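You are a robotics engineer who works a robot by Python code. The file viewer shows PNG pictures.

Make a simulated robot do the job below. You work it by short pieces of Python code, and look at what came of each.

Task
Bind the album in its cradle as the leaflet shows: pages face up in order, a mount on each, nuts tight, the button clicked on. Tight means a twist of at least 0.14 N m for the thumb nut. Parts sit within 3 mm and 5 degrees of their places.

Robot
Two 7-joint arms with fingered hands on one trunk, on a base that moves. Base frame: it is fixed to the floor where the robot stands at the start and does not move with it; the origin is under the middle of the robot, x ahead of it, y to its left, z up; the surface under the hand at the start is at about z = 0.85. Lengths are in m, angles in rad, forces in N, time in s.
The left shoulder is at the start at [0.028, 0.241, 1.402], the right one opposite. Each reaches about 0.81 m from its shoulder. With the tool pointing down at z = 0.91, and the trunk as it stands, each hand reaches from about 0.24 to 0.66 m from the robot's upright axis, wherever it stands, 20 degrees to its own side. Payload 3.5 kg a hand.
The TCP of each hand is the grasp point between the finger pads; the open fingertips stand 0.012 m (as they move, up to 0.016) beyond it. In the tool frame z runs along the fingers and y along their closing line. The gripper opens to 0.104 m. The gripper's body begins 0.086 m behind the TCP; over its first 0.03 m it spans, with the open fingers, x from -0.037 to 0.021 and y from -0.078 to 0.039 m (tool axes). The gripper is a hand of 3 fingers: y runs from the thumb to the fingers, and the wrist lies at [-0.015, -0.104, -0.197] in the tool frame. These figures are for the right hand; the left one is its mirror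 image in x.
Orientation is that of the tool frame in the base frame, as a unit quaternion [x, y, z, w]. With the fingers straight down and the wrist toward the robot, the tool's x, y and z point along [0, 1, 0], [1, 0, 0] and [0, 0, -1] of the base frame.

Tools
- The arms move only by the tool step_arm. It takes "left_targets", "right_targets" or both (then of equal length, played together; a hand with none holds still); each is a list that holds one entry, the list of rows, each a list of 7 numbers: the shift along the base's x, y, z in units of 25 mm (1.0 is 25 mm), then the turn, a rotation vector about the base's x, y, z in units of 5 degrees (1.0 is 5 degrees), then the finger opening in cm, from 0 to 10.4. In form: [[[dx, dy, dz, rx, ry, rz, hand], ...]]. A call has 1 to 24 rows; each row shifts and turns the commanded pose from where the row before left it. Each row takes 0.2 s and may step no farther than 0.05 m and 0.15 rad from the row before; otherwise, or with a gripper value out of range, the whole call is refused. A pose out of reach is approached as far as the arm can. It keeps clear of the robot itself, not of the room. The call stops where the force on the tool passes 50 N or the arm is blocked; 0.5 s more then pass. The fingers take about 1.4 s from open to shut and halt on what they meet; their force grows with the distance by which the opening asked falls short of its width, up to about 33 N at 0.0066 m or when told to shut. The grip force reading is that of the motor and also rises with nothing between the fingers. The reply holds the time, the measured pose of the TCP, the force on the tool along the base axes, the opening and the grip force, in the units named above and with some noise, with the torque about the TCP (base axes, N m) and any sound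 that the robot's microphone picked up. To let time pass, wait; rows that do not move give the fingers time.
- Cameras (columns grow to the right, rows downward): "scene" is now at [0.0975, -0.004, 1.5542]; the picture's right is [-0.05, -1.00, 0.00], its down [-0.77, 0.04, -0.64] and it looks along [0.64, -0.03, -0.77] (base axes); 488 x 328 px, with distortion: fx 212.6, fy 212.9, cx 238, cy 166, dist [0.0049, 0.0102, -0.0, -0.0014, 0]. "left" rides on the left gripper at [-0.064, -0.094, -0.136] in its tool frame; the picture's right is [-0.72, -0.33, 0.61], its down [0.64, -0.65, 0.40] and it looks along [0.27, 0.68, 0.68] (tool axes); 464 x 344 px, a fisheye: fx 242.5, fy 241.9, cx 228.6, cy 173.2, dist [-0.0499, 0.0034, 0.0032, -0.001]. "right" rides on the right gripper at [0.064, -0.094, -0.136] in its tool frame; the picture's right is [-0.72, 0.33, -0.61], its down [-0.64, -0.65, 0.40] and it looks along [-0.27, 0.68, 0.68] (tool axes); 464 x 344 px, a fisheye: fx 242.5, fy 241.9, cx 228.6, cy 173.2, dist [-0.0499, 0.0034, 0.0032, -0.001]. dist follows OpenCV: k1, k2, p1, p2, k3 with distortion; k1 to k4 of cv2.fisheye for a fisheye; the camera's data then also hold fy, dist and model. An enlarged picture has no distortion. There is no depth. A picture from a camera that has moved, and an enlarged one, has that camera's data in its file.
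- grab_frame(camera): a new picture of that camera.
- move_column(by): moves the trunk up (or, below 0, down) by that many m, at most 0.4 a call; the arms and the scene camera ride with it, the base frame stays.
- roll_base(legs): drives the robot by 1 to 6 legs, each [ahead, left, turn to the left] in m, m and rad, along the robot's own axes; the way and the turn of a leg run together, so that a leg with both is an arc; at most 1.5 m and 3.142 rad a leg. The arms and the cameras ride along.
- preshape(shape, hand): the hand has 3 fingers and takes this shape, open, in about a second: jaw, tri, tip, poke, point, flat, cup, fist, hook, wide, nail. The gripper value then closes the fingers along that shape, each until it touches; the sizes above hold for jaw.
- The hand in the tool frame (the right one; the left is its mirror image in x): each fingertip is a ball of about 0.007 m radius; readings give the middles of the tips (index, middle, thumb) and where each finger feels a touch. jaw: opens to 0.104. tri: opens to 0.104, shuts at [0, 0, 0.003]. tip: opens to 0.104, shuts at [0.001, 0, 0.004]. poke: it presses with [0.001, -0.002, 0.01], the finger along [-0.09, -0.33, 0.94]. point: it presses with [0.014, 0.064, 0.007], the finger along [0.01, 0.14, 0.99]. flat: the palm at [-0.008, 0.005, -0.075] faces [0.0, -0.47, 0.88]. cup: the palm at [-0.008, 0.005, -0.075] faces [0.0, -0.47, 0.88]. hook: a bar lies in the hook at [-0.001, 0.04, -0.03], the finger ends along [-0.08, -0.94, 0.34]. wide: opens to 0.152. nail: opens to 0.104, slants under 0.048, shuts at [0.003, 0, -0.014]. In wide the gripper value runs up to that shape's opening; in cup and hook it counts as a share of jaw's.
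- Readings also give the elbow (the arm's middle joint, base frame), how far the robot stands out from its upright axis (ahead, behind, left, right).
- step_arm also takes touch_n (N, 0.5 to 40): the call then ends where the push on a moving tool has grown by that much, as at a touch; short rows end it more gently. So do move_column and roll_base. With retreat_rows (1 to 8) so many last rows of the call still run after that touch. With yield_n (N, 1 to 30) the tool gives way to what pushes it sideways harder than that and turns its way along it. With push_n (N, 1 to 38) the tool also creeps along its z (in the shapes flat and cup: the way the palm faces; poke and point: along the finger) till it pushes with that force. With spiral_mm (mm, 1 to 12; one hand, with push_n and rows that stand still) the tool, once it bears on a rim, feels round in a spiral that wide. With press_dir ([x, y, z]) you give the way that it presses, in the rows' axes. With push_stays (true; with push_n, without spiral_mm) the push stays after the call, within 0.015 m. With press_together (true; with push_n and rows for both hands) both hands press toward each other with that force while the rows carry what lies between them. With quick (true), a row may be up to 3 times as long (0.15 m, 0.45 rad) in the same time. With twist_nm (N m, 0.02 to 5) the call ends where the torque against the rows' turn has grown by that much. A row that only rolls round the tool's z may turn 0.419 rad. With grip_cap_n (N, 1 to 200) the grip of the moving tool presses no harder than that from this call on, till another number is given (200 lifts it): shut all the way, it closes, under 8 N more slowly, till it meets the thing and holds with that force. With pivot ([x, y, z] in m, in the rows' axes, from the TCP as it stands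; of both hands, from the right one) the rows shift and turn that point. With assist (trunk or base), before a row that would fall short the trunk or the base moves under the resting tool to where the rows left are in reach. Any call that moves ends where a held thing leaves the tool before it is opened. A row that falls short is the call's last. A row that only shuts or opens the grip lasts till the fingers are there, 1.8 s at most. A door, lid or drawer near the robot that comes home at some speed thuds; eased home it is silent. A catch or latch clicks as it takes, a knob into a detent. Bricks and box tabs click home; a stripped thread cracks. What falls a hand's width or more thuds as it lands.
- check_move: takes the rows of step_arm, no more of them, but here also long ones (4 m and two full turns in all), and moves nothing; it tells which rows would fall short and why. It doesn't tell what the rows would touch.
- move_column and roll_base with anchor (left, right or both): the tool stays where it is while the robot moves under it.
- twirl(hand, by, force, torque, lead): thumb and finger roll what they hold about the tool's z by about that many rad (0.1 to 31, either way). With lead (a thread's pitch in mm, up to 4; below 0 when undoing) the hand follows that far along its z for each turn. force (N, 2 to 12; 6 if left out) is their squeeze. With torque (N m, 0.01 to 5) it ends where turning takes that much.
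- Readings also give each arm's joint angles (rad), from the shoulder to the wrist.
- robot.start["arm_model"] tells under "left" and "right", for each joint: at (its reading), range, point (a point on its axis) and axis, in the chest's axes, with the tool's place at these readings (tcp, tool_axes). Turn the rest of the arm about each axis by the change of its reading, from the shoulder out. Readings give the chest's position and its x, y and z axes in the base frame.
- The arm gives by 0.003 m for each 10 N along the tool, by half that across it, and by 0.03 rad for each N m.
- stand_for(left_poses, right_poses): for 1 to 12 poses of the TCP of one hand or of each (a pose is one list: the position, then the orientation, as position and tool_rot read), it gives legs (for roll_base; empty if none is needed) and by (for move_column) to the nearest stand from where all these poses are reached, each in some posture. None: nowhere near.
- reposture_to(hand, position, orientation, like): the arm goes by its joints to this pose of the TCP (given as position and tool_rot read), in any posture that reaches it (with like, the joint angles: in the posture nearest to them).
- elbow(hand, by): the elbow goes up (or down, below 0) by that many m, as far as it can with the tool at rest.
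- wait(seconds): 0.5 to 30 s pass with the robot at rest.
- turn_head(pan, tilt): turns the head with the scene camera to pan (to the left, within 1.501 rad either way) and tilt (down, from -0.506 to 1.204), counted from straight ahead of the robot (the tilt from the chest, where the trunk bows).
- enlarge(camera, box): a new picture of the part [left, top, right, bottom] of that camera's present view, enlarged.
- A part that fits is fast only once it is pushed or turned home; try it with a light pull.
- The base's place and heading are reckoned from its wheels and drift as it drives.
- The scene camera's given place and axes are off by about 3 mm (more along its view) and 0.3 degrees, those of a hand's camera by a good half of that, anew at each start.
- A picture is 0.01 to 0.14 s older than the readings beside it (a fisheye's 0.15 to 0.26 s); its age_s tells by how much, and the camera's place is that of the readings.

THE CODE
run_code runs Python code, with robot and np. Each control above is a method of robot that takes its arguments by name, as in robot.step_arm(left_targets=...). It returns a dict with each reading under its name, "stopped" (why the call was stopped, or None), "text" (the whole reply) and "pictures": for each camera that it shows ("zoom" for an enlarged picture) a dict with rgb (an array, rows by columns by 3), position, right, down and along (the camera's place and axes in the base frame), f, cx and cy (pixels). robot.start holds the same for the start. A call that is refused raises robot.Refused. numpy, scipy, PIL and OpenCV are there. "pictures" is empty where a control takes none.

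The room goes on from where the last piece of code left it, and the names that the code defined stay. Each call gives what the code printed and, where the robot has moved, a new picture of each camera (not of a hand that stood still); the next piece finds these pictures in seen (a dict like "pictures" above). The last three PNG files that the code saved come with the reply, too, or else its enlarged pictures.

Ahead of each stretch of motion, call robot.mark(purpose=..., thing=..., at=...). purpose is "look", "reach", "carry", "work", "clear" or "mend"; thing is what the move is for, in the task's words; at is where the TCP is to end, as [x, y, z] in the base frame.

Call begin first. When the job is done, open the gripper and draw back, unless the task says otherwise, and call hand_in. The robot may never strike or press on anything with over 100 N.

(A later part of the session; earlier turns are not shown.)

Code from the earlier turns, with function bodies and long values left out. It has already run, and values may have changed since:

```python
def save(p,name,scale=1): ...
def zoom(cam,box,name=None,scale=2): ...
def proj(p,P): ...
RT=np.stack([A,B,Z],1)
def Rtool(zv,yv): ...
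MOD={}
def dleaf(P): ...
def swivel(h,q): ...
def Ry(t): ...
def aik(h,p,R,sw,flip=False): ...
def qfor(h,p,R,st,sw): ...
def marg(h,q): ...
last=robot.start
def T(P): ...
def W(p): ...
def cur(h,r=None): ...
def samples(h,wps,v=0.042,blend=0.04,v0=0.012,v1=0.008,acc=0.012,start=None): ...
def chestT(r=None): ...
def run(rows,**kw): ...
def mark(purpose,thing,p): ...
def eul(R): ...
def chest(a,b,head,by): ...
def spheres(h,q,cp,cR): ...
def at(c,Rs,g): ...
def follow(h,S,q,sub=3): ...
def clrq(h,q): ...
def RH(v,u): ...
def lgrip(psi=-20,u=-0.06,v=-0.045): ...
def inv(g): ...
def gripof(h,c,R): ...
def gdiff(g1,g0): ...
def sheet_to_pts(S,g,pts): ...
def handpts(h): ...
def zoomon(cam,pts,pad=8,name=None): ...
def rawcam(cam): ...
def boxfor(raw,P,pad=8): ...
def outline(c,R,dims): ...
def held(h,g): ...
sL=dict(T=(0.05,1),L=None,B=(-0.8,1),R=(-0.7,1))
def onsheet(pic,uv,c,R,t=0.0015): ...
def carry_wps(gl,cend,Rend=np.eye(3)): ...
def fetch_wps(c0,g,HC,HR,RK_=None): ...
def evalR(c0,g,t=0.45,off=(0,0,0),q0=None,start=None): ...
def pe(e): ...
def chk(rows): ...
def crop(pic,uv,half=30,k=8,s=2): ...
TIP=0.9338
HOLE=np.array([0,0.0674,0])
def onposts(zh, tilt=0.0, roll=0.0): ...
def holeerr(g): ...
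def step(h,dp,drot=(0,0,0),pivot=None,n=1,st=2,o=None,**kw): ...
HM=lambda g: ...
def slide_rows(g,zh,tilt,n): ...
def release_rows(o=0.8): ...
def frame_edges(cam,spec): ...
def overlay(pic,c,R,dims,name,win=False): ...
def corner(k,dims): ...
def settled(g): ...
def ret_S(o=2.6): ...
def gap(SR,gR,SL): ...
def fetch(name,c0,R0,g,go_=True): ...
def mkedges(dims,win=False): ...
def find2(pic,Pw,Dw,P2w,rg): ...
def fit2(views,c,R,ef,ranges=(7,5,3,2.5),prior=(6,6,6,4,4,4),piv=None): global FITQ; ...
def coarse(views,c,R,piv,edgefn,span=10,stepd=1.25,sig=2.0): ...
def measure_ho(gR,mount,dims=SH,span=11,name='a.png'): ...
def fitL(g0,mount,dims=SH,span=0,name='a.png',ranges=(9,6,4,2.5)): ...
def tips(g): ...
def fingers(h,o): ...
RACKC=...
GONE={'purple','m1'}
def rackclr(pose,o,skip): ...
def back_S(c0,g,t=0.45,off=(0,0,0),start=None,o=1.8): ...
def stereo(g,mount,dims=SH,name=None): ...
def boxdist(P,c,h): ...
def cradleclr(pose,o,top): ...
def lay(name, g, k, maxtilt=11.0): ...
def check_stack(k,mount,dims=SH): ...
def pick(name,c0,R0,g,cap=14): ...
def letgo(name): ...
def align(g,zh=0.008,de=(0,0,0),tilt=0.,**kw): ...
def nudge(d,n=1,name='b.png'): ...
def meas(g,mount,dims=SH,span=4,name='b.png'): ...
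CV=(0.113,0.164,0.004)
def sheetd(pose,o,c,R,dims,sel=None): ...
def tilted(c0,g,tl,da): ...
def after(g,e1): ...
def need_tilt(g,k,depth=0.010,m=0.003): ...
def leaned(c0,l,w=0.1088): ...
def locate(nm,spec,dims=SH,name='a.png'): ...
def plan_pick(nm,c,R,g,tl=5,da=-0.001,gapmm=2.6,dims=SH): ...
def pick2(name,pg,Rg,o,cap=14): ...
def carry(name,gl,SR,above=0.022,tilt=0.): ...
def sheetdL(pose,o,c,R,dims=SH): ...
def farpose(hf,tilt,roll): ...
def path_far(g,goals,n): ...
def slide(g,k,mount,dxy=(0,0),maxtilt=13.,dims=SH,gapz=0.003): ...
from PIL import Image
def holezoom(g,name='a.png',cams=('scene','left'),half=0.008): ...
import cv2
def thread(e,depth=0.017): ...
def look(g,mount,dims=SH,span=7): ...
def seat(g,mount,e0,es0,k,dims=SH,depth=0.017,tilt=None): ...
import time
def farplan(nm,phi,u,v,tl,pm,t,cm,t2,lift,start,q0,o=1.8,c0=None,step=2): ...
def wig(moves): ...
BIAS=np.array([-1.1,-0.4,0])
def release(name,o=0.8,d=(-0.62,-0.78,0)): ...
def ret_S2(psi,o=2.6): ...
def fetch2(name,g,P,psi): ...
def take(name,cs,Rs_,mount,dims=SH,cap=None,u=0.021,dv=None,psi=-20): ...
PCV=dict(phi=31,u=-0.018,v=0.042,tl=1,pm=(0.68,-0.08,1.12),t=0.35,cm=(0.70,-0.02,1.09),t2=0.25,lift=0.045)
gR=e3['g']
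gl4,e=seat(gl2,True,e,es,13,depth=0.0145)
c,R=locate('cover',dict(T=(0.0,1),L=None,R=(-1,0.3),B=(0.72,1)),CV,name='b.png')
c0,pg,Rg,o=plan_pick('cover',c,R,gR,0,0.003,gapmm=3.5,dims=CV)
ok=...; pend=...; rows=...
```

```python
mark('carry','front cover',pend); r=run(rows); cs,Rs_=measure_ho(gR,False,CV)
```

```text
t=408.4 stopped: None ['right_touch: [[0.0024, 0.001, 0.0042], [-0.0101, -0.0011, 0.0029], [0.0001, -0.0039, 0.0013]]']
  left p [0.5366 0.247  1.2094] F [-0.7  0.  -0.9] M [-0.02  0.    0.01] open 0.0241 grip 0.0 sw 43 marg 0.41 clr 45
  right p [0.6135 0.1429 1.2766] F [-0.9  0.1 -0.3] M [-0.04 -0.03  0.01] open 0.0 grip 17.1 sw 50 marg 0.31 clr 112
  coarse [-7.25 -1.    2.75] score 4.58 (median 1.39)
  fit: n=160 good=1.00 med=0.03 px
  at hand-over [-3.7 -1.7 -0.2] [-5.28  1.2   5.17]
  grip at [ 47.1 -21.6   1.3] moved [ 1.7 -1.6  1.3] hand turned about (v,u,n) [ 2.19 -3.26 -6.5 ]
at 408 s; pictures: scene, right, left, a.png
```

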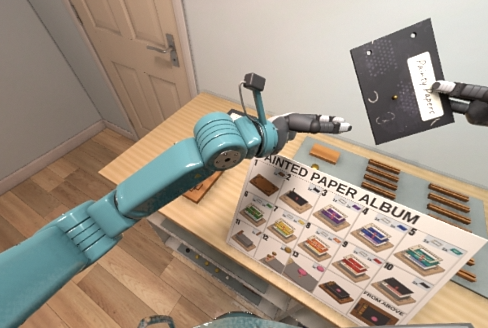

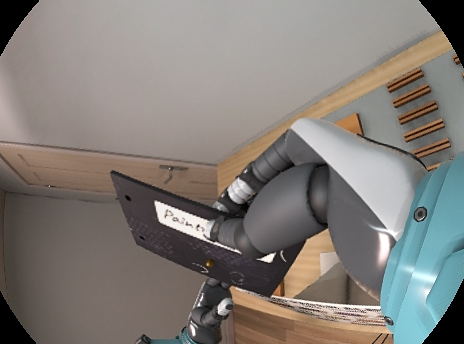

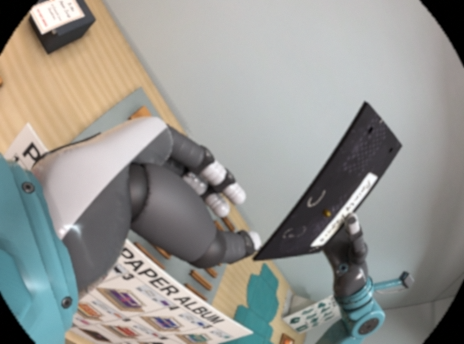

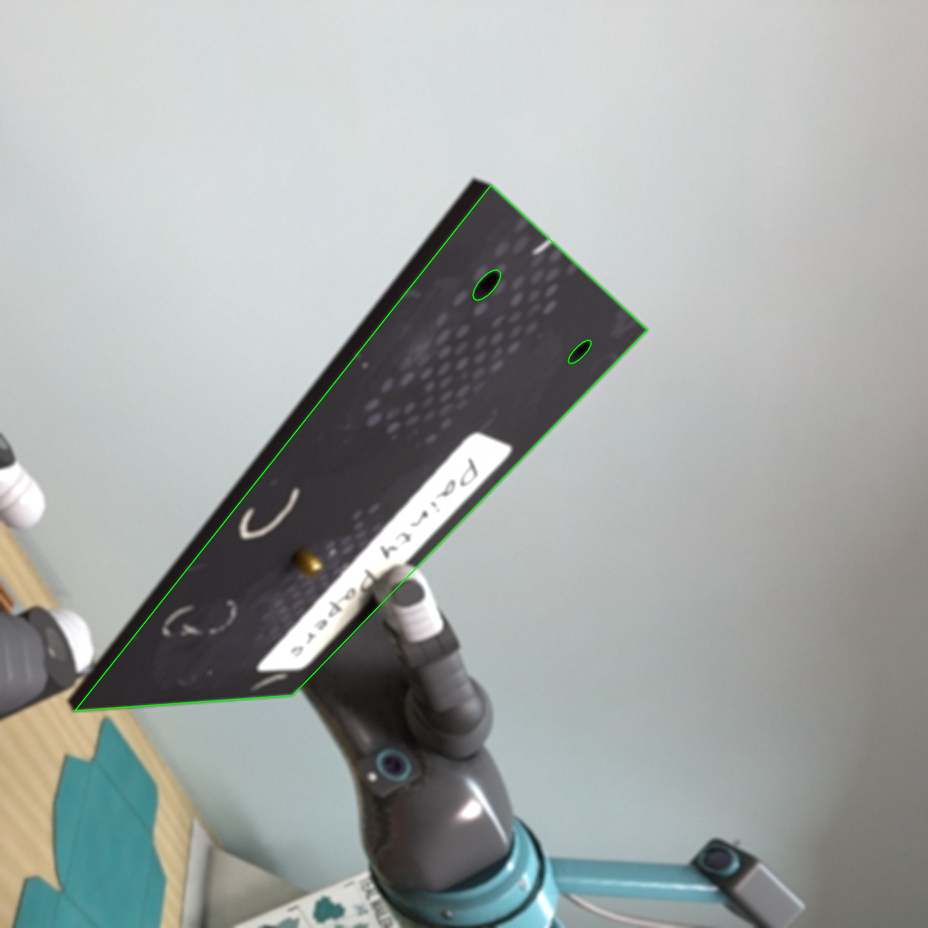

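```python
gR2=gripof('right',cs,Rs_); z=zoom('left',boxfor(rawcam('left'),outline(cs,Rs_,CV),22))
cs2,Rs2=fit2([(z,sL)],cs,Rs_,mkedges(CV),ranges=(9,6,4,2.5),piv=cur('right')[0],prior=(5,5,3,4,4,4)); print(np.round((cs2-cs)*1000,1),eul(Rs_.T@Rs2))
for psi in (-13,-17):
    g=lgrip(psi,-0.063,-0.040); pL,RL=at(cs2,Rs2,g); Q2=follow('left',samples('left',[(pL-RL[:,2]*0.024,RL),(pL,RL)]),np.array(last['left_joint angles']))
    S3_=samples('left',carry_wps(g,*onposts(TIP+0.03,10))+[at(*onposts(TIP-0.011,12),g)],blend=0.08,start=(pL,RL)); Q3=follow('left',S3_,Q2[-1]); QQ=np.vstack([Q2,Q3])
    print(psi,'marg %.2f clr %.0f sw %.0f'%(min(marg('left',q) for q in QQ),1000*min(clrq('left',q) for q in QQ),swivel('left',Q3[-1])),'tilt',need_tilt(g,14,0.011,0.0015))
```

```text
fit: n=160 good=1.00 med=0.04 px
[-0.1  0.1 -0. ] [0.03 0.02 0.02]
-13 marg 0.24 clr 43 sw 35 tilt 13.0
-17 marg 0.32 clr 45 sw 39 tilt 13.5
at 408 s; pictures: 997_zoom.png
```

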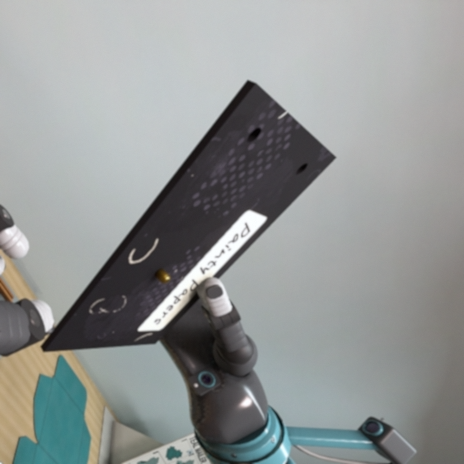

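```python
gl=take('front cover',cs2,Rs2,False,CV,cap=19,u=0.0195,dv=0.0155,psi=-13); letgo('front cover'); gl1=fitL(gl,False,CV,span=9,name=None); gl1=fitL(gl1,False,CV); tips(gl1)
```

```text
left rows 6 sw [42, 40, 37, 36, 35, 35] 35 marg 0.24 clr 43 end [ 0.79 -0.09 -1.02  1.78 -2.62  0.83 -0.78] err 0.0000
t=410.1 stopped: None ['right_touch: [[0.0024, 0.0008, 0.0042], [-0.0092, -0.0003, 0.0026], [-0.0004, -0.0042, 0.0024]]']
  left p [0.5488 0.1914 1.216 ] F [0.5 0.5 0.4] M [0.01 0.   0.  ] open 0.0186 grip 0.1 sw 40 marg 0.24 clr 48
  off target mm (v,u,n) [-0.3 -0.7  1.1]
t=411.5 stopped: None ['left_touch: [[-0.006, 0.0009, 0.0041], [0.0113, 0.002, 0.0038], [0.0005, -0.003, 0.0033]]', 'right_touch: [[0.0035, 0.0012, 0.0041], [-0.0108, 0.0006, 0.0029], [-0.0016, -0.0039, 0.0035]]']
  left p [0.5489 0.1914 1.2162] F [ 1.6 -1.  -0.2] M [-0.01 -0.   -0.01] open 0.0003 grip 19.0 sw 40 marg 0.24 clr 48
t=413.7 stopped: None ['left_touch: [[-0.0045, 0.0009, 0.0038], [0.01, 0.0012, 0.0034], [-0.0002, -0.0035, 0.0034]]']
  right p [0.6199 0.1124 1.2757] F [-1.5  0.9  0.7] M [-0.02  0.01 -0.01] open 0.0215 grip 0.0 sw 47 marg 0.36 clr 122
  coarse [-5.1429 -2.5714  0.    ] score 4.49 (median 1.87)
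  fit: n=157 good=0.94 med=0.09 px
  grip at [-47.  -56.9   0.1] moved [-2.1  4.7  0.1] hand turned about (v,u,n) [ 2.91  1.47 -2.71]
  fit: n=156 good=0.95 med=0.07 px
  grip at [-47.  -56.6   0.1] moved [ 0.   0.3 -0. ] hand turned about (v,u,n) [-0.16 -0.07 -0.12]
  tips in sheet axes (mm) [[-42.1, -52.6, -6.0], [-47.0, -67.4, -6.2], [-43.7, -58.3, 7.7]]
at 414 s; pictures: scene, right, left, a.png
```

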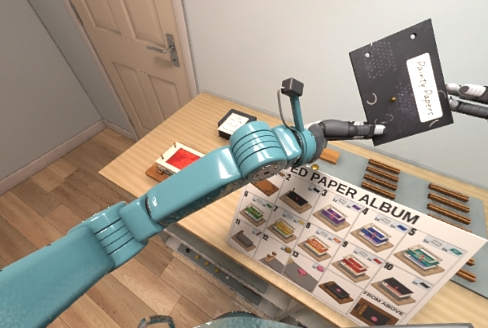

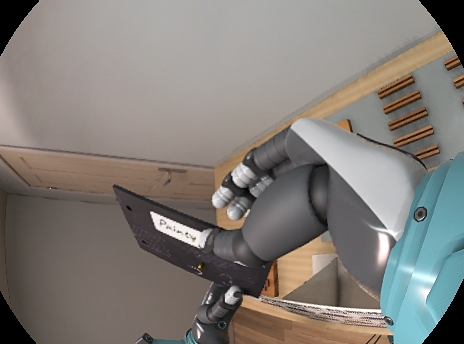

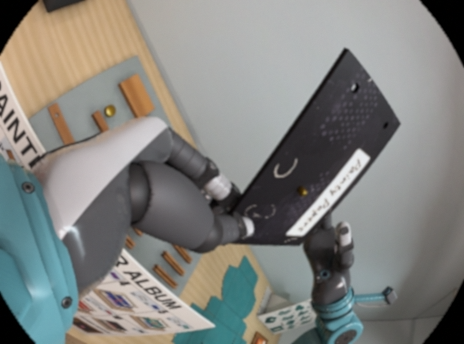

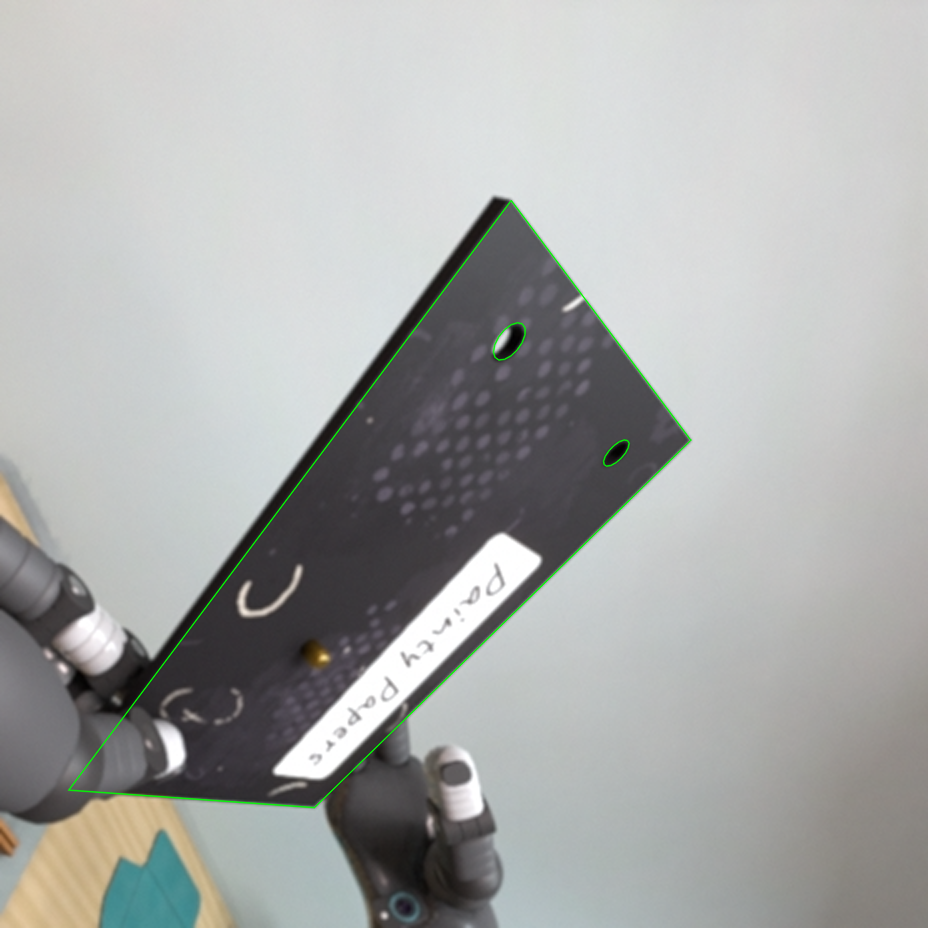

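```python
import types
print({k:v for k,v in robot.start.items() if k not in ('pictures','text','arm_model')})
print({k:v for k,v in last.items() if k not in ('pictures','text')})
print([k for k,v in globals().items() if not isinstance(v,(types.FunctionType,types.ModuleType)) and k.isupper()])
print(RT, W([0,0,0]))
```

```text
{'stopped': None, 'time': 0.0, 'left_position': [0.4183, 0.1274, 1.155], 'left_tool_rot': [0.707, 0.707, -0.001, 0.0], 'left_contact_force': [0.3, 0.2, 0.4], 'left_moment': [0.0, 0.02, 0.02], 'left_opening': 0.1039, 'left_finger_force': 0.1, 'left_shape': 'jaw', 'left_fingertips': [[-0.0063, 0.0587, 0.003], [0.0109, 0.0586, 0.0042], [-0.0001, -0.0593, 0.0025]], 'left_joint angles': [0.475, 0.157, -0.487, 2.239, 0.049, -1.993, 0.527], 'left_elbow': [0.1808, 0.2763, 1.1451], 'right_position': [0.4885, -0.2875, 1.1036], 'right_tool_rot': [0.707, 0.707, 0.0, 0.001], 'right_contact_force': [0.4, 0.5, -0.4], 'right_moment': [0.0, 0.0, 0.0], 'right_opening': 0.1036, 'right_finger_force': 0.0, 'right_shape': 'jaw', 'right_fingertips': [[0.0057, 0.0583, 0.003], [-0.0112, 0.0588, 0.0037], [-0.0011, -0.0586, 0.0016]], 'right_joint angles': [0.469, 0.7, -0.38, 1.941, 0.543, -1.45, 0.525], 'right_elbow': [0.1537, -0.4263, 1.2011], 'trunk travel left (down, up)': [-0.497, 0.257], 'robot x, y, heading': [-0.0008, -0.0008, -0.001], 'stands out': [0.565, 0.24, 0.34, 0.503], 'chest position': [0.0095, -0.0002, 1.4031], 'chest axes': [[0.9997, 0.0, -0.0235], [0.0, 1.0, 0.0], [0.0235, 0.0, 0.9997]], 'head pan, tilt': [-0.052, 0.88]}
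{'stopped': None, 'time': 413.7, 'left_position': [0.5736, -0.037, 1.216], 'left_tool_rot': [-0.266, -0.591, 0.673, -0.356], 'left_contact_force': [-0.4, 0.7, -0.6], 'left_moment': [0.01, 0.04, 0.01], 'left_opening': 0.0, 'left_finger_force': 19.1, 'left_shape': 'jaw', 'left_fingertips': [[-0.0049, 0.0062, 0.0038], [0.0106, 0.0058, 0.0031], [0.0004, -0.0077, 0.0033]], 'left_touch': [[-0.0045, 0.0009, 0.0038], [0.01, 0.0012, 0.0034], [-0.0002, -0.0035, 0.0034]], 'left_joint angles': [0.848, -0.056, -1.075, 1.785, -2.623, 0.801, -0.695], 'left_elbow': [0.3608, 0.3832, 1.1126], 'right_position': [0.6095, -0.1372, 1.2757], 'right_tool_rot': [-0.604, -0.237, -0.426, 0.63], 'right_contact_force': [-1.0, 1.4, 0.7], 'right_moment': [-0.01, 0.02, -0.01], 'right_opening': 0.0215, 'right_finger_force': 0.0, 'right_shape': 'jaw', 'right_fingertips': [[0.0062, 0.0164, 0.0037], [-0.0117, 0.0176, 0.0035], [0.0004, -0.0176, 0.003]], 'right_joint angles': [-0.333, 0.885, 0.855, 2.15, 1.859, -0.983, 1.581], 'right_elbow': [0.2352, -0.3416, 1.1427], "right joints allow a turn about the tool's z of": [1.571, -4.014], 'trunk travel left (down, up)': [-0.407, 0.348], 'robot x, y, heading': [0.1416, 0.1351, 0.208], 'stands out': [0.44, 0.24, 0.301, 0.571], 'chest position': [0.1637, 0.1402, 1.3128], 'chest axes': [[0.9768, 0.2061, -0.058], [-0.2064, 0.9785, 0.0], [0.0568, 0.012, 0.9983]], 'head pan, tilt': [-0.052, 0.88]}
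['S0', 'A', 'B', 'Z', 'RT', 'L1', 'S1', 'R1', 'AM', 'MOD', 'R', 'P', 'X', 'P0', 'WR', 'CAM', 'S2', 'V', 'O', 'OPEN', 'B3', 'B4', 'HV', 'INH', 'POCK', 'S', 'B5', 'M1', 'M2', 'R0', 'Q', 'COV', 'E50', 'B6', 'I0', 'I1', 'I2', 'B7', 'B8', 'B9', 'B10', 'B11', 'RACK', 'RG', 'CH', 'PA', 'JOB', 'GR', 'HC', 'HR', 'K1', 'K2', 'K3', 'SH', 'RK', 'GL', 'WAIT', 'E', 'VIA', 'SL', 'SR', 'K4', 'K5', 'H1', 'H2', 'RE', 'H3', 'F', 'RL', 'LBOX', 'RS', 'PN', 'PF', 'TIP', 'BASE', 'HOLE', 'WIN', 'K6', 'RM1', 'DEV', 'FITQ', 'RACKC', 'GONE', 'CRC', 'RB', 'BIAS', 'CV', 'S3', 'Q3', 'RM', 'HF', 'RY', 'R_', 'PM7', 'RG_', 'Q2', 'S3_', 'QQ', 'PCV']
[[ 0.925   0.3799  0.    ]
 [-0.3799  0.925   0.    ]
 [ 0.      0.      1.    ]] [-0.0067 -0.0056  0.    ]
at 414 s; pictures: none, as the robot has not moved
```

```python
print(MOD['left']['lim'],MOD['left']['sh'],MOD['left']['wr'],np.linalg.norm(MOD['left']['u']),np.linalg.norm(MOD['left']['f'])); print(chestT())
```

```text
[[-1.1519  2.9671]
 [-0.4014  2.5656]
 [-2.5656  2.5656]
 [ 0.0349  2.5133]
 [-2.8623  2.8623]
 [-2.0071  2.0071]
 [-3.002   3.002 ]] [0.02   0.2405 0.    ] [ 0.0151 -0.1045 -0.1973] 0.30296299140246397 0.27985325606323747
(array([0.1022, 0.1996, 1.3128]), array([[ 0.8252, -0.5627,  0.048 ],
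       [ 0.5618,  0.8267,  0.0327],
       [-0.058 ,  0.    ,  0.9983]]))
at 414 s; pictures: none, as the robot has not moved
```

```python
def Rdown(az): a=np.radians(az); return Rtool([0,0,-1],[np.cos(a),np.sin(a),0])
def best(st,p,azs,sws=range(20,121,10)):
    cp,cR=chest(*st); out=(-9,)
    for az in azs:
        for sw in sws:
            q=qfor('left',p,Rdown(az),st,sw)
            if q is None: continue
            S,rad,E=spheres('left',q,cp,cR); c=(dleaf(S)-rad).min(); m=marg('left',q); sc=min(m/0.3,c/0.03)
            if sc>out[0]: out=(sc,az,sw,round(m,2),round(1000*c))
    return out
TASK=[('strip',(0.628,0.291,0.874),[-5.6]),('nutA',(0.743,0.261,0.87),[-50,-30,-10]),('nutB',(0.696,0.183,0.87),[-50,-30,-10]),('btn',(0.629,0.19,0.87),[-70,-50,-30,-10]),
      ('strip@',(0.4954,0.7231,0.94),[90]),('near',(0.4634,0.7232,0.935),[20,50,80]),('far',(0.5274,0.7231,0.935),[20,50,80]),('stud',(0.48,0.645,0.93),[0,30,60])]
t0=time.time(); res=[]
for b in (0.15,0.22,0.29):
  for hd in (-35,-20,-5,10):
    for by in (-0.09,-0.03,0.03):
        st=(0.088,b,np.radians(hd),by); o=[best(st,p,az,range(30,121,15)) for _,p,az in TASK]; res.append((min(x[0] for x in o),b,hd,by,o))
res.sort(key=lambda x:-x[0]); print(time.time()-t0)
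for r_ in res[:8]: print(round(r_[0],2),r_[1:4],[(TASK[i][0],)+tuple(float(v) for v in x[1:]) for i,x in enumerate(r_[4])])
```

```text
8.660199642181396
-0.2 (0.29, -35, -0.09) [('strip', -5.6, 120.0, 0.26, -6.0), ('nutA', -50.0, 105.0, 0.83, 81.0), ('nutB', -50.0, 105.0, 0.73, 49.0), ('btn', -70.0, 105.0, 0.71, 39.0), ('strip@', 90.0, 75.0, 0.2, 172.0), ('near', 20.0, 30.0, 0.31, 229.0), ('far', 20.0, 30.0, 0.42, 220.0), ('stud', 0.0, 30.0, 0.23, 183.0)]
-0.29 (0.29, -35, -0.03) [('strip', -5.6, 120.0, 0.34, -9.0), ('nutA', -50.0, 105.0, 0.9, 68.0), ('nutB', -50.0, 120.0, 0.46, 55.0), ('btn', -70.0, 120.0, 0.43, 43.0), ('strip@', 90.0, 75.0, 0.31, 172.0), ('near', 80.0, 45.0, 0.4, 179.0), ('far', 20.0, 45.0, 0.54, 220.0), ('stud', 0.0, 60.0, 0.33, 183.0)]
-0.39 (0.22, -35, -0.09) [('strip', -5.6, 120.0, 0.26, -12.0), ('nutA', -50.0, 105.0, 0.95, 69.0), ('nutB', -50.0, 105.0, 0.79, 44.0), ('btn', -70.0, 120.0, 0.35, 44.0), ('strip@', 90.0, 60.0, 0.29, 168.0), ('near', 20.0, 45.0, 0.48, 229.0), ('far', 20.0, 30.0, 0.62, 220.0), ('stud', 0.0, 45.0, 0.44, 183.0)]
-0.4 (0.29, -35, 0.03) [('strip', -5.6, 120.0, 0.41, -12.0), ('nutA', -30.0, 120.0, 0.6, 49.0), ('nutB', -50.0, 120.0, 0.53, 39.0), ('btn', -70.0, 120.0, 0.5, 35.0), ('strip@', 90.0, 30.0, 0.48, 168.0), ('near', 80.0, 45.0, 0.51, 180.0), ('far', 50.0, 45.0, 0.57, 202.0), ('stud', 60.0, 45.0, 0.5, 122.0)]
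-0.44 (0.22, -35, -0.03) [('strip', -5.6, 120.0, 0.43, -13.0), ('nutA', -50.0, 120.0, 0.65, 71.0), ('nutB', -50.0, 120.0, 0.51, 58.0), ('btn', -70.0, 120.0, 0.49, 42.0), ('strip@', 90.0, 30.0, 0.43, 169.0), ('near', 80.0, 45.0, 0.55, 179.0), ('far', 50.0, 45.0, 0.58, 202.0), ('stud', 0.0, 45.0, 0.42, 183.0)]
-0.49 (0.22, -35, 0.03) [('strip', -5.6, 120.0, 0.55, -15.0), ('nutA', -30.0, 120.0, 0.69, 55.0), ('nutB', -50.0, 120.0, 0.59, 51.0), ('btn', -70.0, 120.0, 0.45, 37.0), ('strip@', 90.0, 45.0, 0.58, 168.0), ('near', 80.0, 45.0, 0.54, 179.0), ('far', 80.0, 45.0, 0.69, 172.0), ('stud', 60.0, 45.0, 0.45, 122.0)]
-0.66 (0.29, -20, -0.09) [('strip', -5.6, 120.0, 0.3, -20.0), ('nutA', -50.0, 120.0, 0.45, 49.0), ('nutB', -50.0, 120.0, 0.4, 25.0), ('btn', -70.0, 120.0, 0.38, 24.0), ('strip@', 90.0, 90.0, 0.24, 176.0), ('near', 20.0, 30.0, 0.29, 229.0), ('far', 80.0, 105.0, 0.47, 182.0), ('stud', 0.0, 30.0, 0.23, 183.0)]
-0.69 (0.15, -35, 0.03) [('strip', -5.6, 120.0, 0.84, -21.0), ('nutA', -30.0, 120.0, 0.84, 52.0), ('nutB', -50.0, 120.0, 0.71, 50.0), ('btn', -70.0, 105.0, 0.98, 19.0), ('strip@', 90.0, 30.0, 0.69, 158.0), ('near', 80.0, 45.0, 0.63, 179.0), ('far', 20.0, 30.0, 0.75, 210.0), ('stud', 0.0, 45.0, 0.56, 183.0)]
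at 414 s; pictures: none, as the robot has not moved
```

```python
def best(st,p,azs,sws=range(20,121,10),tilt=0):
    cp,cR=chest(*st); out=(-9,)
    for az in azs:
        for sw in sws:
          for fl in (False,):
            q=aik('left',cR.T@(np.array(p)-cp),cR.T@Ry(np.radians(tilt))@Rdown(az),sw,fl)
            if q is None: continue
            S,rad,E=spheres('left',q,cp,cR); c=(dleaf(S)-rad).min(); m=marg('left',q); sc=min(m/0.3,c/0.03)
            if sc>out[0]: out=(sc,az,sw,round(m,2),round(1000*c),np.round(q,2))
    return out
for b in (0.1,0.18,0.26,0.34,0.42):
  for hd in (-60,-45,-30):
    for by in (-0.15,-0.06):
        st=(0.088,b,np.radians(hd),by); print(b,hd,by,best(st,(0.628,0.291,0.874),[174.4],range(30,141,10)),best(st,(0.628,0.291,0.874),[-5.6],range(30,141,10))[:5])
```

```text
0.1 -60 -0.15 (np.float64(0.04863230953102496), 174.4, 90, np.float64(0.19), 1, array([-0.96,  1.07,  0.76,  1.54,  1.66, -1.79, -2.6 ])) (np.float64(-0.84386974598541), -5.6, 60, np.float64(0.28), -25)
0.1 -60 -0.06 (np.float64(0.9424083707936415), 174.4, 90, np.float64(0.28), 31, array([-0.57,  1.03,  0.31,  1.26,  1.51, -1.69, -2.72])) (np.float64(-0.8533321907999133), -5.6, 100, np.float64(-0.0), -26)
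0.1 -45 -0.15 (np.float64(1.3619713846578534), 174.4, 110, np.float64(0.41), 54, array([ 1.13,  1.45, -1.6 ,  1.43,  1.97, -1.55, -2.59])) (np.float64(-1.0538180780369402), -5.6, 70, np.float64(0.28), -32)
0.1 -45 -0.06 (np.float64(1.0632480615326283), 174.4, 90, np.float64(0.32), 32, array([ 0.33,  1.11, -0.65,  1.12,  1.58, -1.68, -2.68])) (np.float64(-0.6904051522674727), -5.6, 130, np.float64(0.08), -21)
0.1 -30 -0.15 (np.float64(1.2536696521242385), 174.4, 110, np.float64(0.38), 38, array([ 1.46,  1.  , -1.92,  1.18,  2.02, -1.61, -2.63])) (np.float64(-1.263588331760661), -5.6, 120, np.float64(-0.38), -34)
0.1 -30 -0.06 (np.float64(0.70460262936957), 174.4, 90, np.float64(0.21), 24, array([ 0.96,  0.76, -1.29,  0.75,  1.62, -1.7 , -2.79])) (np.float64(-0.44568712512928604), -5.6, 140, np.float64(-0.12), -13)
0.18 -60 -0.15 (np.float64(0.7027068072958894), 174.4, 100, np.float64(0.21), 41, array([-0.94,  1.31,  0.58,  1.59,  1.86, -1.59, -2.44])) (np.float64(-1.1862993632681575), -5.6, 50, np.float64(0.17), -36)
0.18 -60 -0.06 (np.float64(1.5120688370985096), 174.4, 100, np.float64(0.45), 68, array([-0.27,  1.21, -0.18,  1.3 ,  1.74, -1.52, -2.55])) (np.float64(-0.46687794383504977), -5.6, 130, np.float64(-0.14), -13)
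0.18 -45 -0.15 (np.float64(1.702345104062589), 174.4, 110, np.float64(0.51), 58, array([ 1.42,  1.28, -1.9 ,  1.42,  2.05, -1.5 , -2.45])) (np.float64(-0.3421764971057106), -5.6, 130, np.float64(-0.07), -10)
0.18 -45 -0.06 (np.float64(1.4736167017886714), 174.4, 100, np.float64(0.44), 62, array([ 0.79,  1.06, -1.27,  1.09,  1.82, -1.54, -2.56])) (np.float64(-0.2619277862537681), -5.6, 130, np.float64(0.32), -8)
0.18 -30 -0.15 (np.float64(1.3999614979875386), 174.4, 110, np.float64(0.42), 43, array([ 1.48,  0.81, -1.94,  1.11,  2.09, -1.59, -2.52])) (np.float64(-0.6178210668684752), -5.6, 130, np.float64(-0.19), -14)
0.18 -30 -0.06 (np.float64(0.906349100408681), 174.4, 100, np.float64(0.27), 36, array([ 1.11,  0.57, -1.61,  0.62,  1.86, -1.63, -2.73])) (np.float64(-0.3295124970519625), -5.6, 140, np.float64(-0.1), -9)
0.26 -60 -0.15 (np.float64(1.9740665161064763), 174.4, 110, np.float64(0.59), 66, array([ 0.76,  1.52, -1.25,  1.55,  2.07, -1.41, -2.35])) (np.float64(-0.005721689876727702), -5.6, 140, np.float64(0.02), 0)
0.26 -60 -0.06 (np.float64(1.8068777198303185), 174.4, 100, np.float64(0.54), 85, array([ 0.29,  1.21, -0.76,  1.26,  1.84, -1.47, -2.43])) (np.float64(-0.03220448985964732), -5.6, 130, np.float64(0.44), -1)
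0.26 -45 -0.15 (np.float64(1.7983746428078926), 174.4, 110, np.float64(0.54), 66, array([ 1.47,  1.07, -1.94,  1.33,  2.13, -1.47, -2.36])) (np.float64(-0.23291265201860548), -5.6, 110, np.float64(0.28), -7)
0.26 -45 -0.06 (np.float64(1.6389422382668377), 174.4, 100, np.float64(0.49), 68, array([ 1.  ,  0.88, -1.49,  0.97,  1.9 , -1.52, -2.49])) (np.float64(-0.07608076985559861), -5.6, 130, np.float64(0.1), -2)
0.26 -30 -0.15 (np.float64(1.4332879036421664), 174.4, 120, np.float64(0.43), 53, array([ 1.55,  0.55, -2.14,  0.93,  2.32, -1.54, -2.52])) (np.float64(-0.24560350582482998), -5.6, 130, np.float64(-0.01), -7)
0.26 -30 -0.06 (-9,) (np.float64(-0.25650811574024607), -5.6, 140, np.float64(-0.07), -8)
0.34 -60 -0.15 (np.float64(2.072558181963171), 174.4, 110, np.float64(0.62), 78, array([ 1.41,  1.31, -1.89,  1.44,  2.15, -1.39, -2.27])) (np.float64(-0.018052170803434242), -5.6, 110, np.float64(0.22), -1)
0.34 -60 -0.06 (np.float64(1.994364512299942), 174.4, 110, np.float64(0.6), 107, array([ 0.95,  1.1 , -1.55,  1.12,  2.08, -1.35, -2.4 ])) (np.float64(0.08243333486150801), -5.6, 130, np.float64(0.14), 2)
0.34 -45 -0.15 (np.float64(1.7652097780693676), 174.4, 110, np.float64(0.53), 78, array([ 1.48,  0.84, -1.94,  1.14,  2.2 , -1.48, -2.32])) (np.float64(0.01164511390093261), -5.6, 120, np.float64(0.12), 0)
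0.34 -45 -0.06 (np.float64(1.5655297665583017), 174.4, 110, np.float64(0.47), 67, array([ 1.17,  0.61, -1.81,  0.68,  2.15, -1.49, -2.53])) (np.float64(-0.010119521299041997), -5.6, 120, np.float64(0.31), 0)
0.34 -30 -0.15 (np.float64(0.8550231756344788), 174.4, 130, np.float64(0.28), 26, array([ 1.5 ,  0.22, -2.28,  0.52,  2.54, -1.63, -2.59])) (np.float64(-0.13345488686385087), -5.6, 80, np.float64(0.56), -4)
0.34 -30 -0.06 (-9,) (np.float64(-0.281392133702636), -5.6, 140, np.float64(-0.03), -8)
0.42 -60 -0.15 (np.float64(2.0271087213640433), 174.4, 110, np.float64(0.61), 93, array([ 1.45,  1.07, -1.92,  1.24,  2.23, -1.4 , -2.23])) (np.float64(0.043110329918499835), -5.6, 120, np.float64(0.05), 1)
0.42 -60 -0.06 (np.float64(1.9733028487014082), 174.4, 110, np.float64(0.59), 96, array([ 1.1 ,  0.85, -1.71,  0.85,  2.18, -1.4 , -2.41])) (np.float64(0.07513894939263309), -5.6, 130, np.float64(0.1), 2)
0.42 -45 -0.15 (np.float64(1.5129272551908288), 174.4, 110, np.float64(0.45), 71, array([ 1.45,  0.55, -1.92,  0.8 ,  2.27, -1.55, -2.34])) (np.float64(0.0193011754934203), -5.6, 130, np.float64(0.06), 1)
0.42 -45 -0.06 (-9,) (np.float64(-0.02926715865577828), -5.6, 120, np.float64(0.31), -1)
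0.42 -30 -0.15 (-9,) (np.float64(-0.10129503064833698), -5.6, 80, np.float64(0.55), -3)
0.42 -30 -0.06 (-9,) (np.float64(-0.47305879241782783), -5.6, 140, np.float64(0.01), -14)
at 414 s; pictures: none, as the robot has not moved
```

```python
carry('front cover',gl1,None,0.034,9.0)
gl2,em,e,es=meas(gl1,False,CV,span=9); tips(gl2)
```

```text
left rows 17 sw [40, 40, 41, 41, 41, 43, 45, 46, 46] 46 marg 0.24 clr 48 end [ 0.39  0.6  -0.49  1.7  -1.96  0.89 -0.49] err 0.0001
['every row is in reach']
t=417.7 stopped: None ['left_touch: [[-0.0052, 0.0022, 0.0046], [0.0117, 0.001, 0.0028], [-0.0002, -0.003, 0.003]]']
  left p [0.4466 0.6006 0.9874] F [-0.5  0.2 -0.8] M [-0.04  0.04 -0.02] open 0.0 grip 19.4 sw 53 marg 0.81 clr 190
  coarse [0.     0.     1.2857] score 5.04 (median 2.08)
  fit: n=159 good=0.94 med=0.09 px
  grip at [-47.5 -56.2   0.4] moved [-0.5  0.5  0.3] hand turned about (v,u,n) [-0.17  0.22 -1.58]
  fit: n=158 good=0.96 med=0.08 px
  grip at [-47.5 -56.2   0.4] moved [-0. -0.  0.] hand turned about (v,u,n) [-0.    0.02  0.  ]
holes minus tips (mm): near [-4.8 -0.1 34.3] far [-4.8  1.9 34.7] tilt [-8.82 -0.47  1.68]
  fit: n=159 good=0.95 med=0.14 px
stereo (mm): near [-5.2  0.1 35.6] far [-4.7  2.4 35.6]
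  tips in sheet axes (mm) [[-42.6, -52.4, -5.8], [-46.4, -66.9, -6.3], [-44.7, -57.4, 6.8]]
at 418 s; pictures: scene, left, b.png
```

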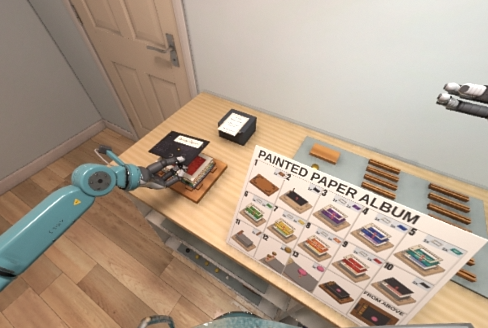

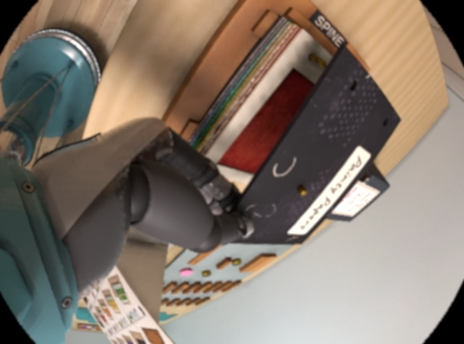

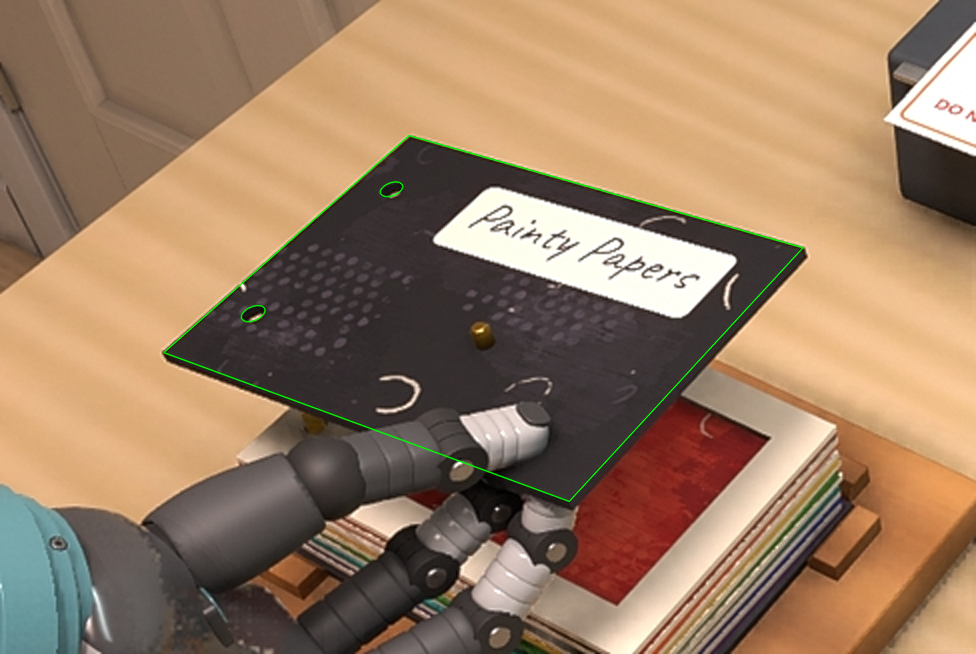

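```python
tl=need_tilt(gl2,14,0.0112,0.001); print(tl); de=((es-e)/2).mean(0)-BIAS; de[2]=0
align(gl2,0.0075,de,tl); gl3,em,e,es=meas(gl2,False,CV,name=None)
c_,R_=held('left',gl3); z=zoom('left',boxfor(rawcam('left'),np.array([c_+R_@(HOLE+[s*0.045,t,0]) for s in (-1,1) for t in (-0.012,0.015)]),6)); z2=dict(z); z2['rgb']=(255*(z['rgb']/255.)**0.5).astype(np.uint8); overlay(z2,c_,R_,CV,'a.png',False); save(z2,'b.png',2)
```

```text
12.0
t=419.0 stopped: None ['left_touch: [[-0.005, 0.0016, 0.0038], [0.0112, 0.0007, 0.0028], [0.0003, -0.0021, 0.0031]]']
  left p [0.448  0.6003 0.9677] F [-0.2 -0.6 -1.5] M [-0.05  0.01 -0.01] open 0.0 grip 18.6 sw 52 marg 0.91 clr 191
  coarse [0.5714 0.5714 1.7143] score 3.98 (median 2.33)
  fit: n=156 good=0.89 med=0.18 px
  grip at [-45.8 -58.2   1.1] moved [ 1.7 -2.   0.7] hand turned about (v,u,n) [-0.07 -0.12 -0.15]
  fit: n=156 good=0.89 med=0.14 px
  grip at [-45.8 -58.3   1.2] moved [-0.  -0.1  0.1] hand turned about (v,u,n) [0.06 0.07 0.1 ]
holes minus tips (mm): near [-2.  -0.2  6.4] far [-2.   0.1  6.3] tilt [-12.12  -0.     0.18]
  fit: n=157 good=0.94 med=0.17 px
stereo (mm): near [-1.   0.3  6.9] far [-0.3  0.9  6.7]
at 419 s; pictures: scene, left, a.png, b.png
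```

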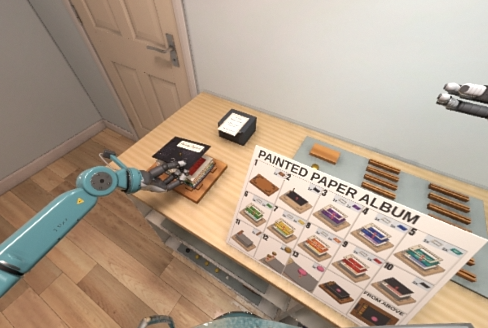

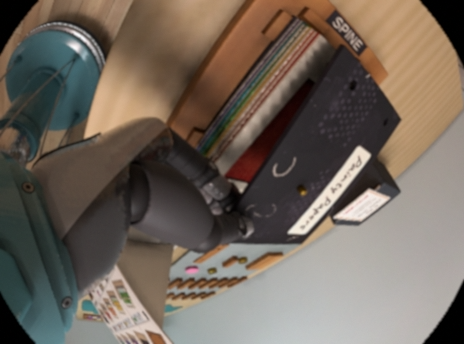

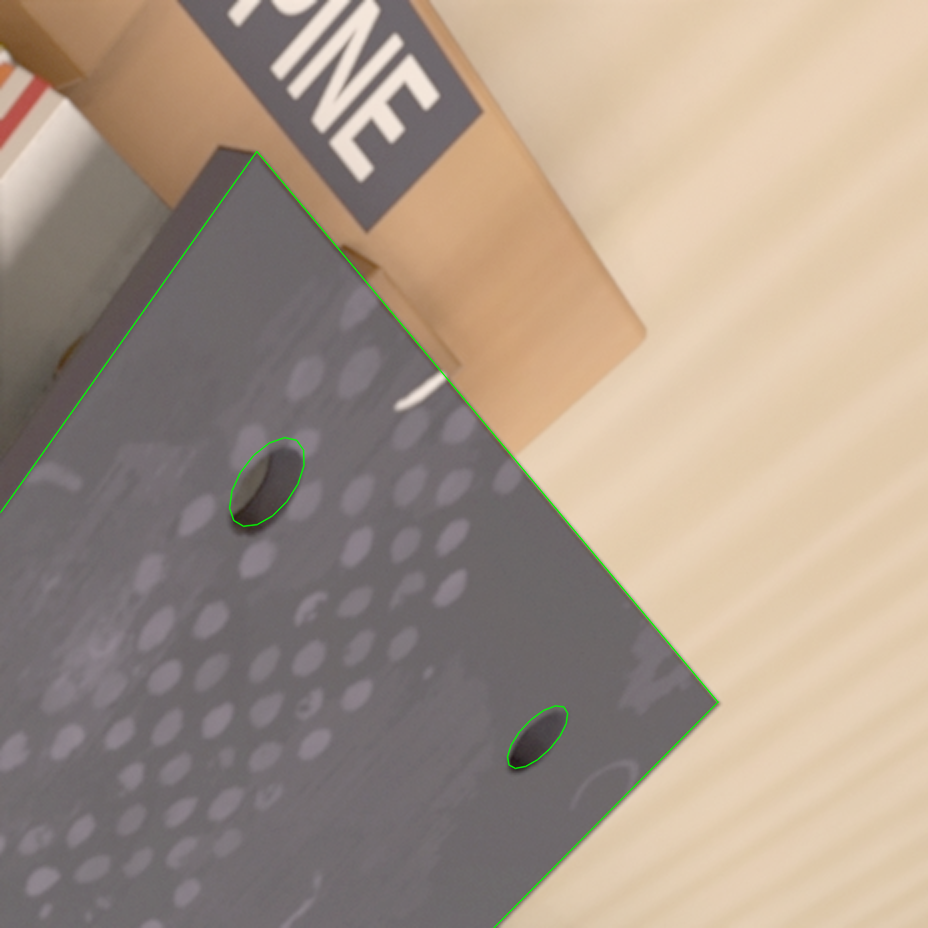

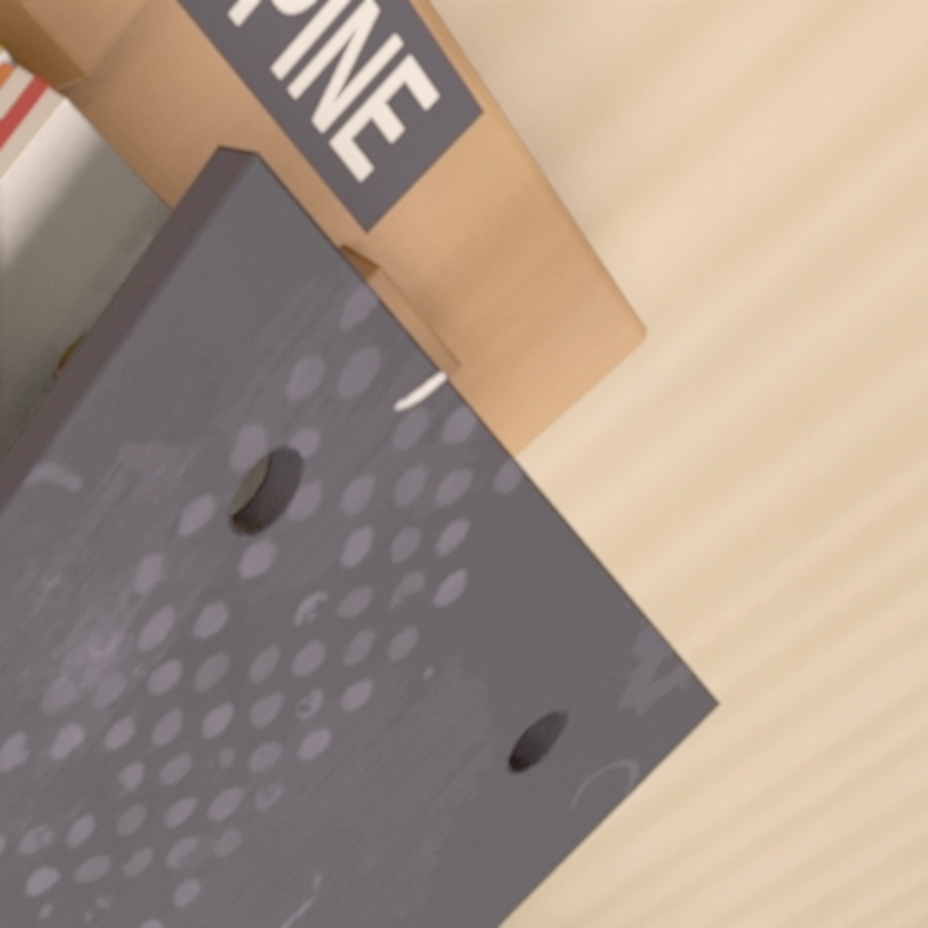

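```python
def holezoom(g,name='a.png',cams=('scene','left'),half=0.008,gam=1.0,dz=0.0015):
    c,R=held('left',g); tiles=[]
    for cam in cams:
        hs=[W(c+R@(HOLE+[s*0.032,0,dz])) for s in (-1,1)]
        z=zoom(cam,boxfor(rawcam(cam),np.array([T(h) for h in hs]),14 if cam=='scene' else 20)); row=[]
        for h in hs:
            uv=proj(z,h); s_=half*z['f']/np.dot(h-z['position'],z['along'])
            im=Image.fromarray((255*(z['rgb']/255.)**gam).astype(np.uint8)).transform((420,420),Image.EXTENT,(uv[0]-s_+.5,uv[1]-s_+.5,uv[0]+s_+.5,uv[1]+s_+.5),Image.BICUBIC); a=np.array(im)
            for d,col in (([1,0,0],(255,0,0)),([0,1,0],(0,160,0))):
                v=proj(z,h+RT@np.array(d)*0.002)-uv; v=v*210/s_; cv2.arrowedLine(a,(60,360),(int(60+v[0]),int(360+v[1])),col,2)
            row.append(a)
        tiles.append(np.hstack(row))
    Image.fromarray(np.vstack(tiles)).save(name)
thread(em-BIAS+[0.2,-0.45,0],0.0115); gl4,e=look(gl3,False,CV); holezoom(gl4,'b.png',gam=0.55,dz=0.002)
```

```text
t=420.9 stopped: None ['left_touch: [[-0.005, 0.0025, 0.0045], [0.011, 0.0013, 0.0033], [-0.0004, -0.0028, 0.0028]]']
  left p [0.4478 0.6015 0.9496] F [ 0.6  0.  -0.7] M [-0.03  0.02 -0.03] open 0.0 grip 18.9 sw 52 marg 0.97 clr 192
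  coarse [0. 0. 0.] score 3.87 (median 2.19)
  fit: n=153 good=0.89 med=0.13 px
  grip at [-47.  -58.    1.1] moved [-1.2  0.3 -0. ] hand turned about (v,u,n) [ 0.02  0.46 -0.04]
  fit: n=154 good=0.93 med=0.13 px
  grip at [-47.1 -58.1   1.2] moved [-0.1 -0.   0. ] hand turned about (v,u,n) [ 0.03  0.02 -0.  ]
holes minus tips (mm): near [  0.1   0.6 -11.8] far [  0.1   0.4 -11.5] tilt [-12.23  -0.3   -0.28]
at 421 s; pictures: scene, left, b.png
```

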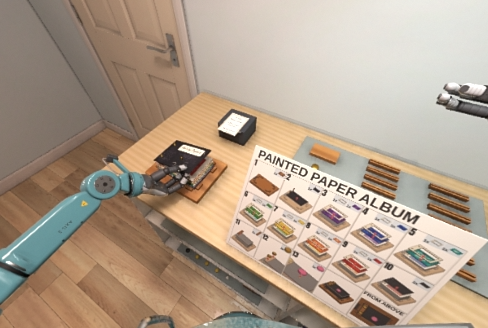

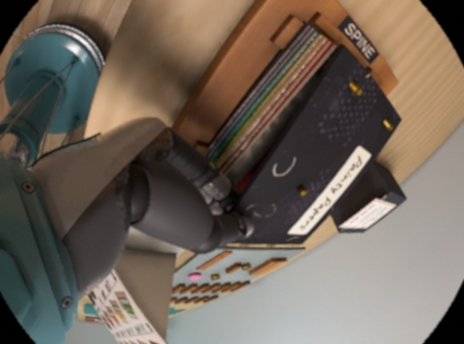

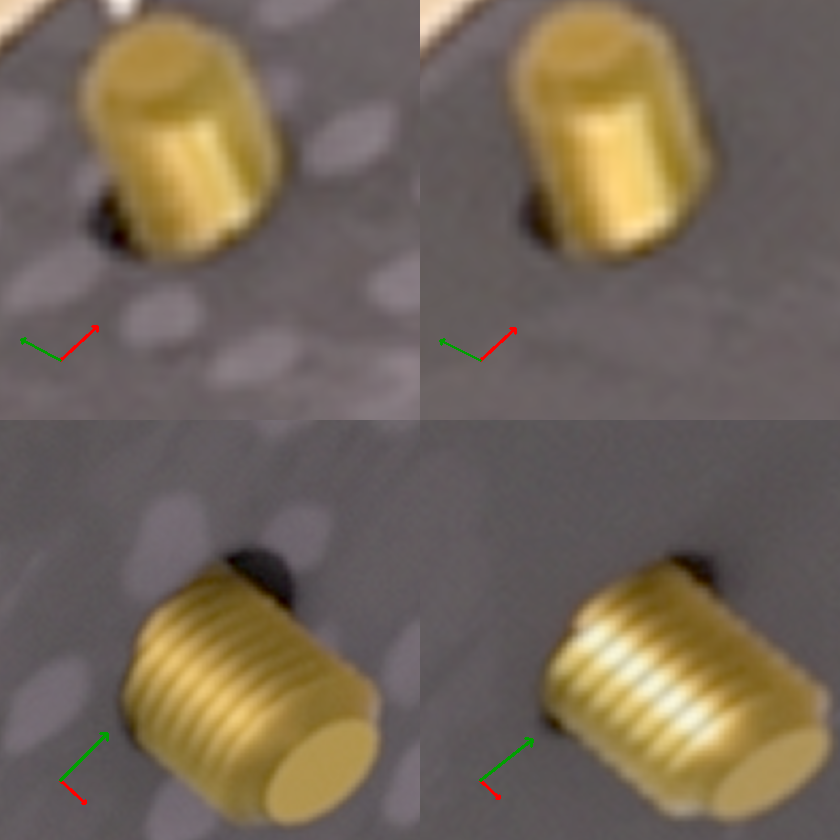

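```python
release('front cover'); z=zoom('scene',[140,132,230,200]); c,R=onposts(0.920)
c1,R1=fit2([(z,dict(T=(-0.6,0.6),L=(-.6,.6),R=(0,.8),B=(0.1,.8)))],c,R,mkedges(CV),ranges=(5,3,2),prior=(3,3,3,1.5,1.5,1.5)); print(np.round((c1-c)*1000,1),eul(R1@R.T)); save(z,'c.png',2); zoom('left',[250,10,440,200],'b.png');
```

```text
t=423.1 stopped: None []
  left p [0.4195 0.5675 0.9502] F [-0.4  0.1  0.1] M [-0.    0.01  0.01] open 0.007 grip 0.1 sw 54 marg 0.79 clr 158
  fit: n=153 good=0.75 med=0.19 px
[-0.8 -3.2  1.2] [ 0.43 -2.06  1.36]
at 423 s; pictures: scene, left, c.png, b.png
```

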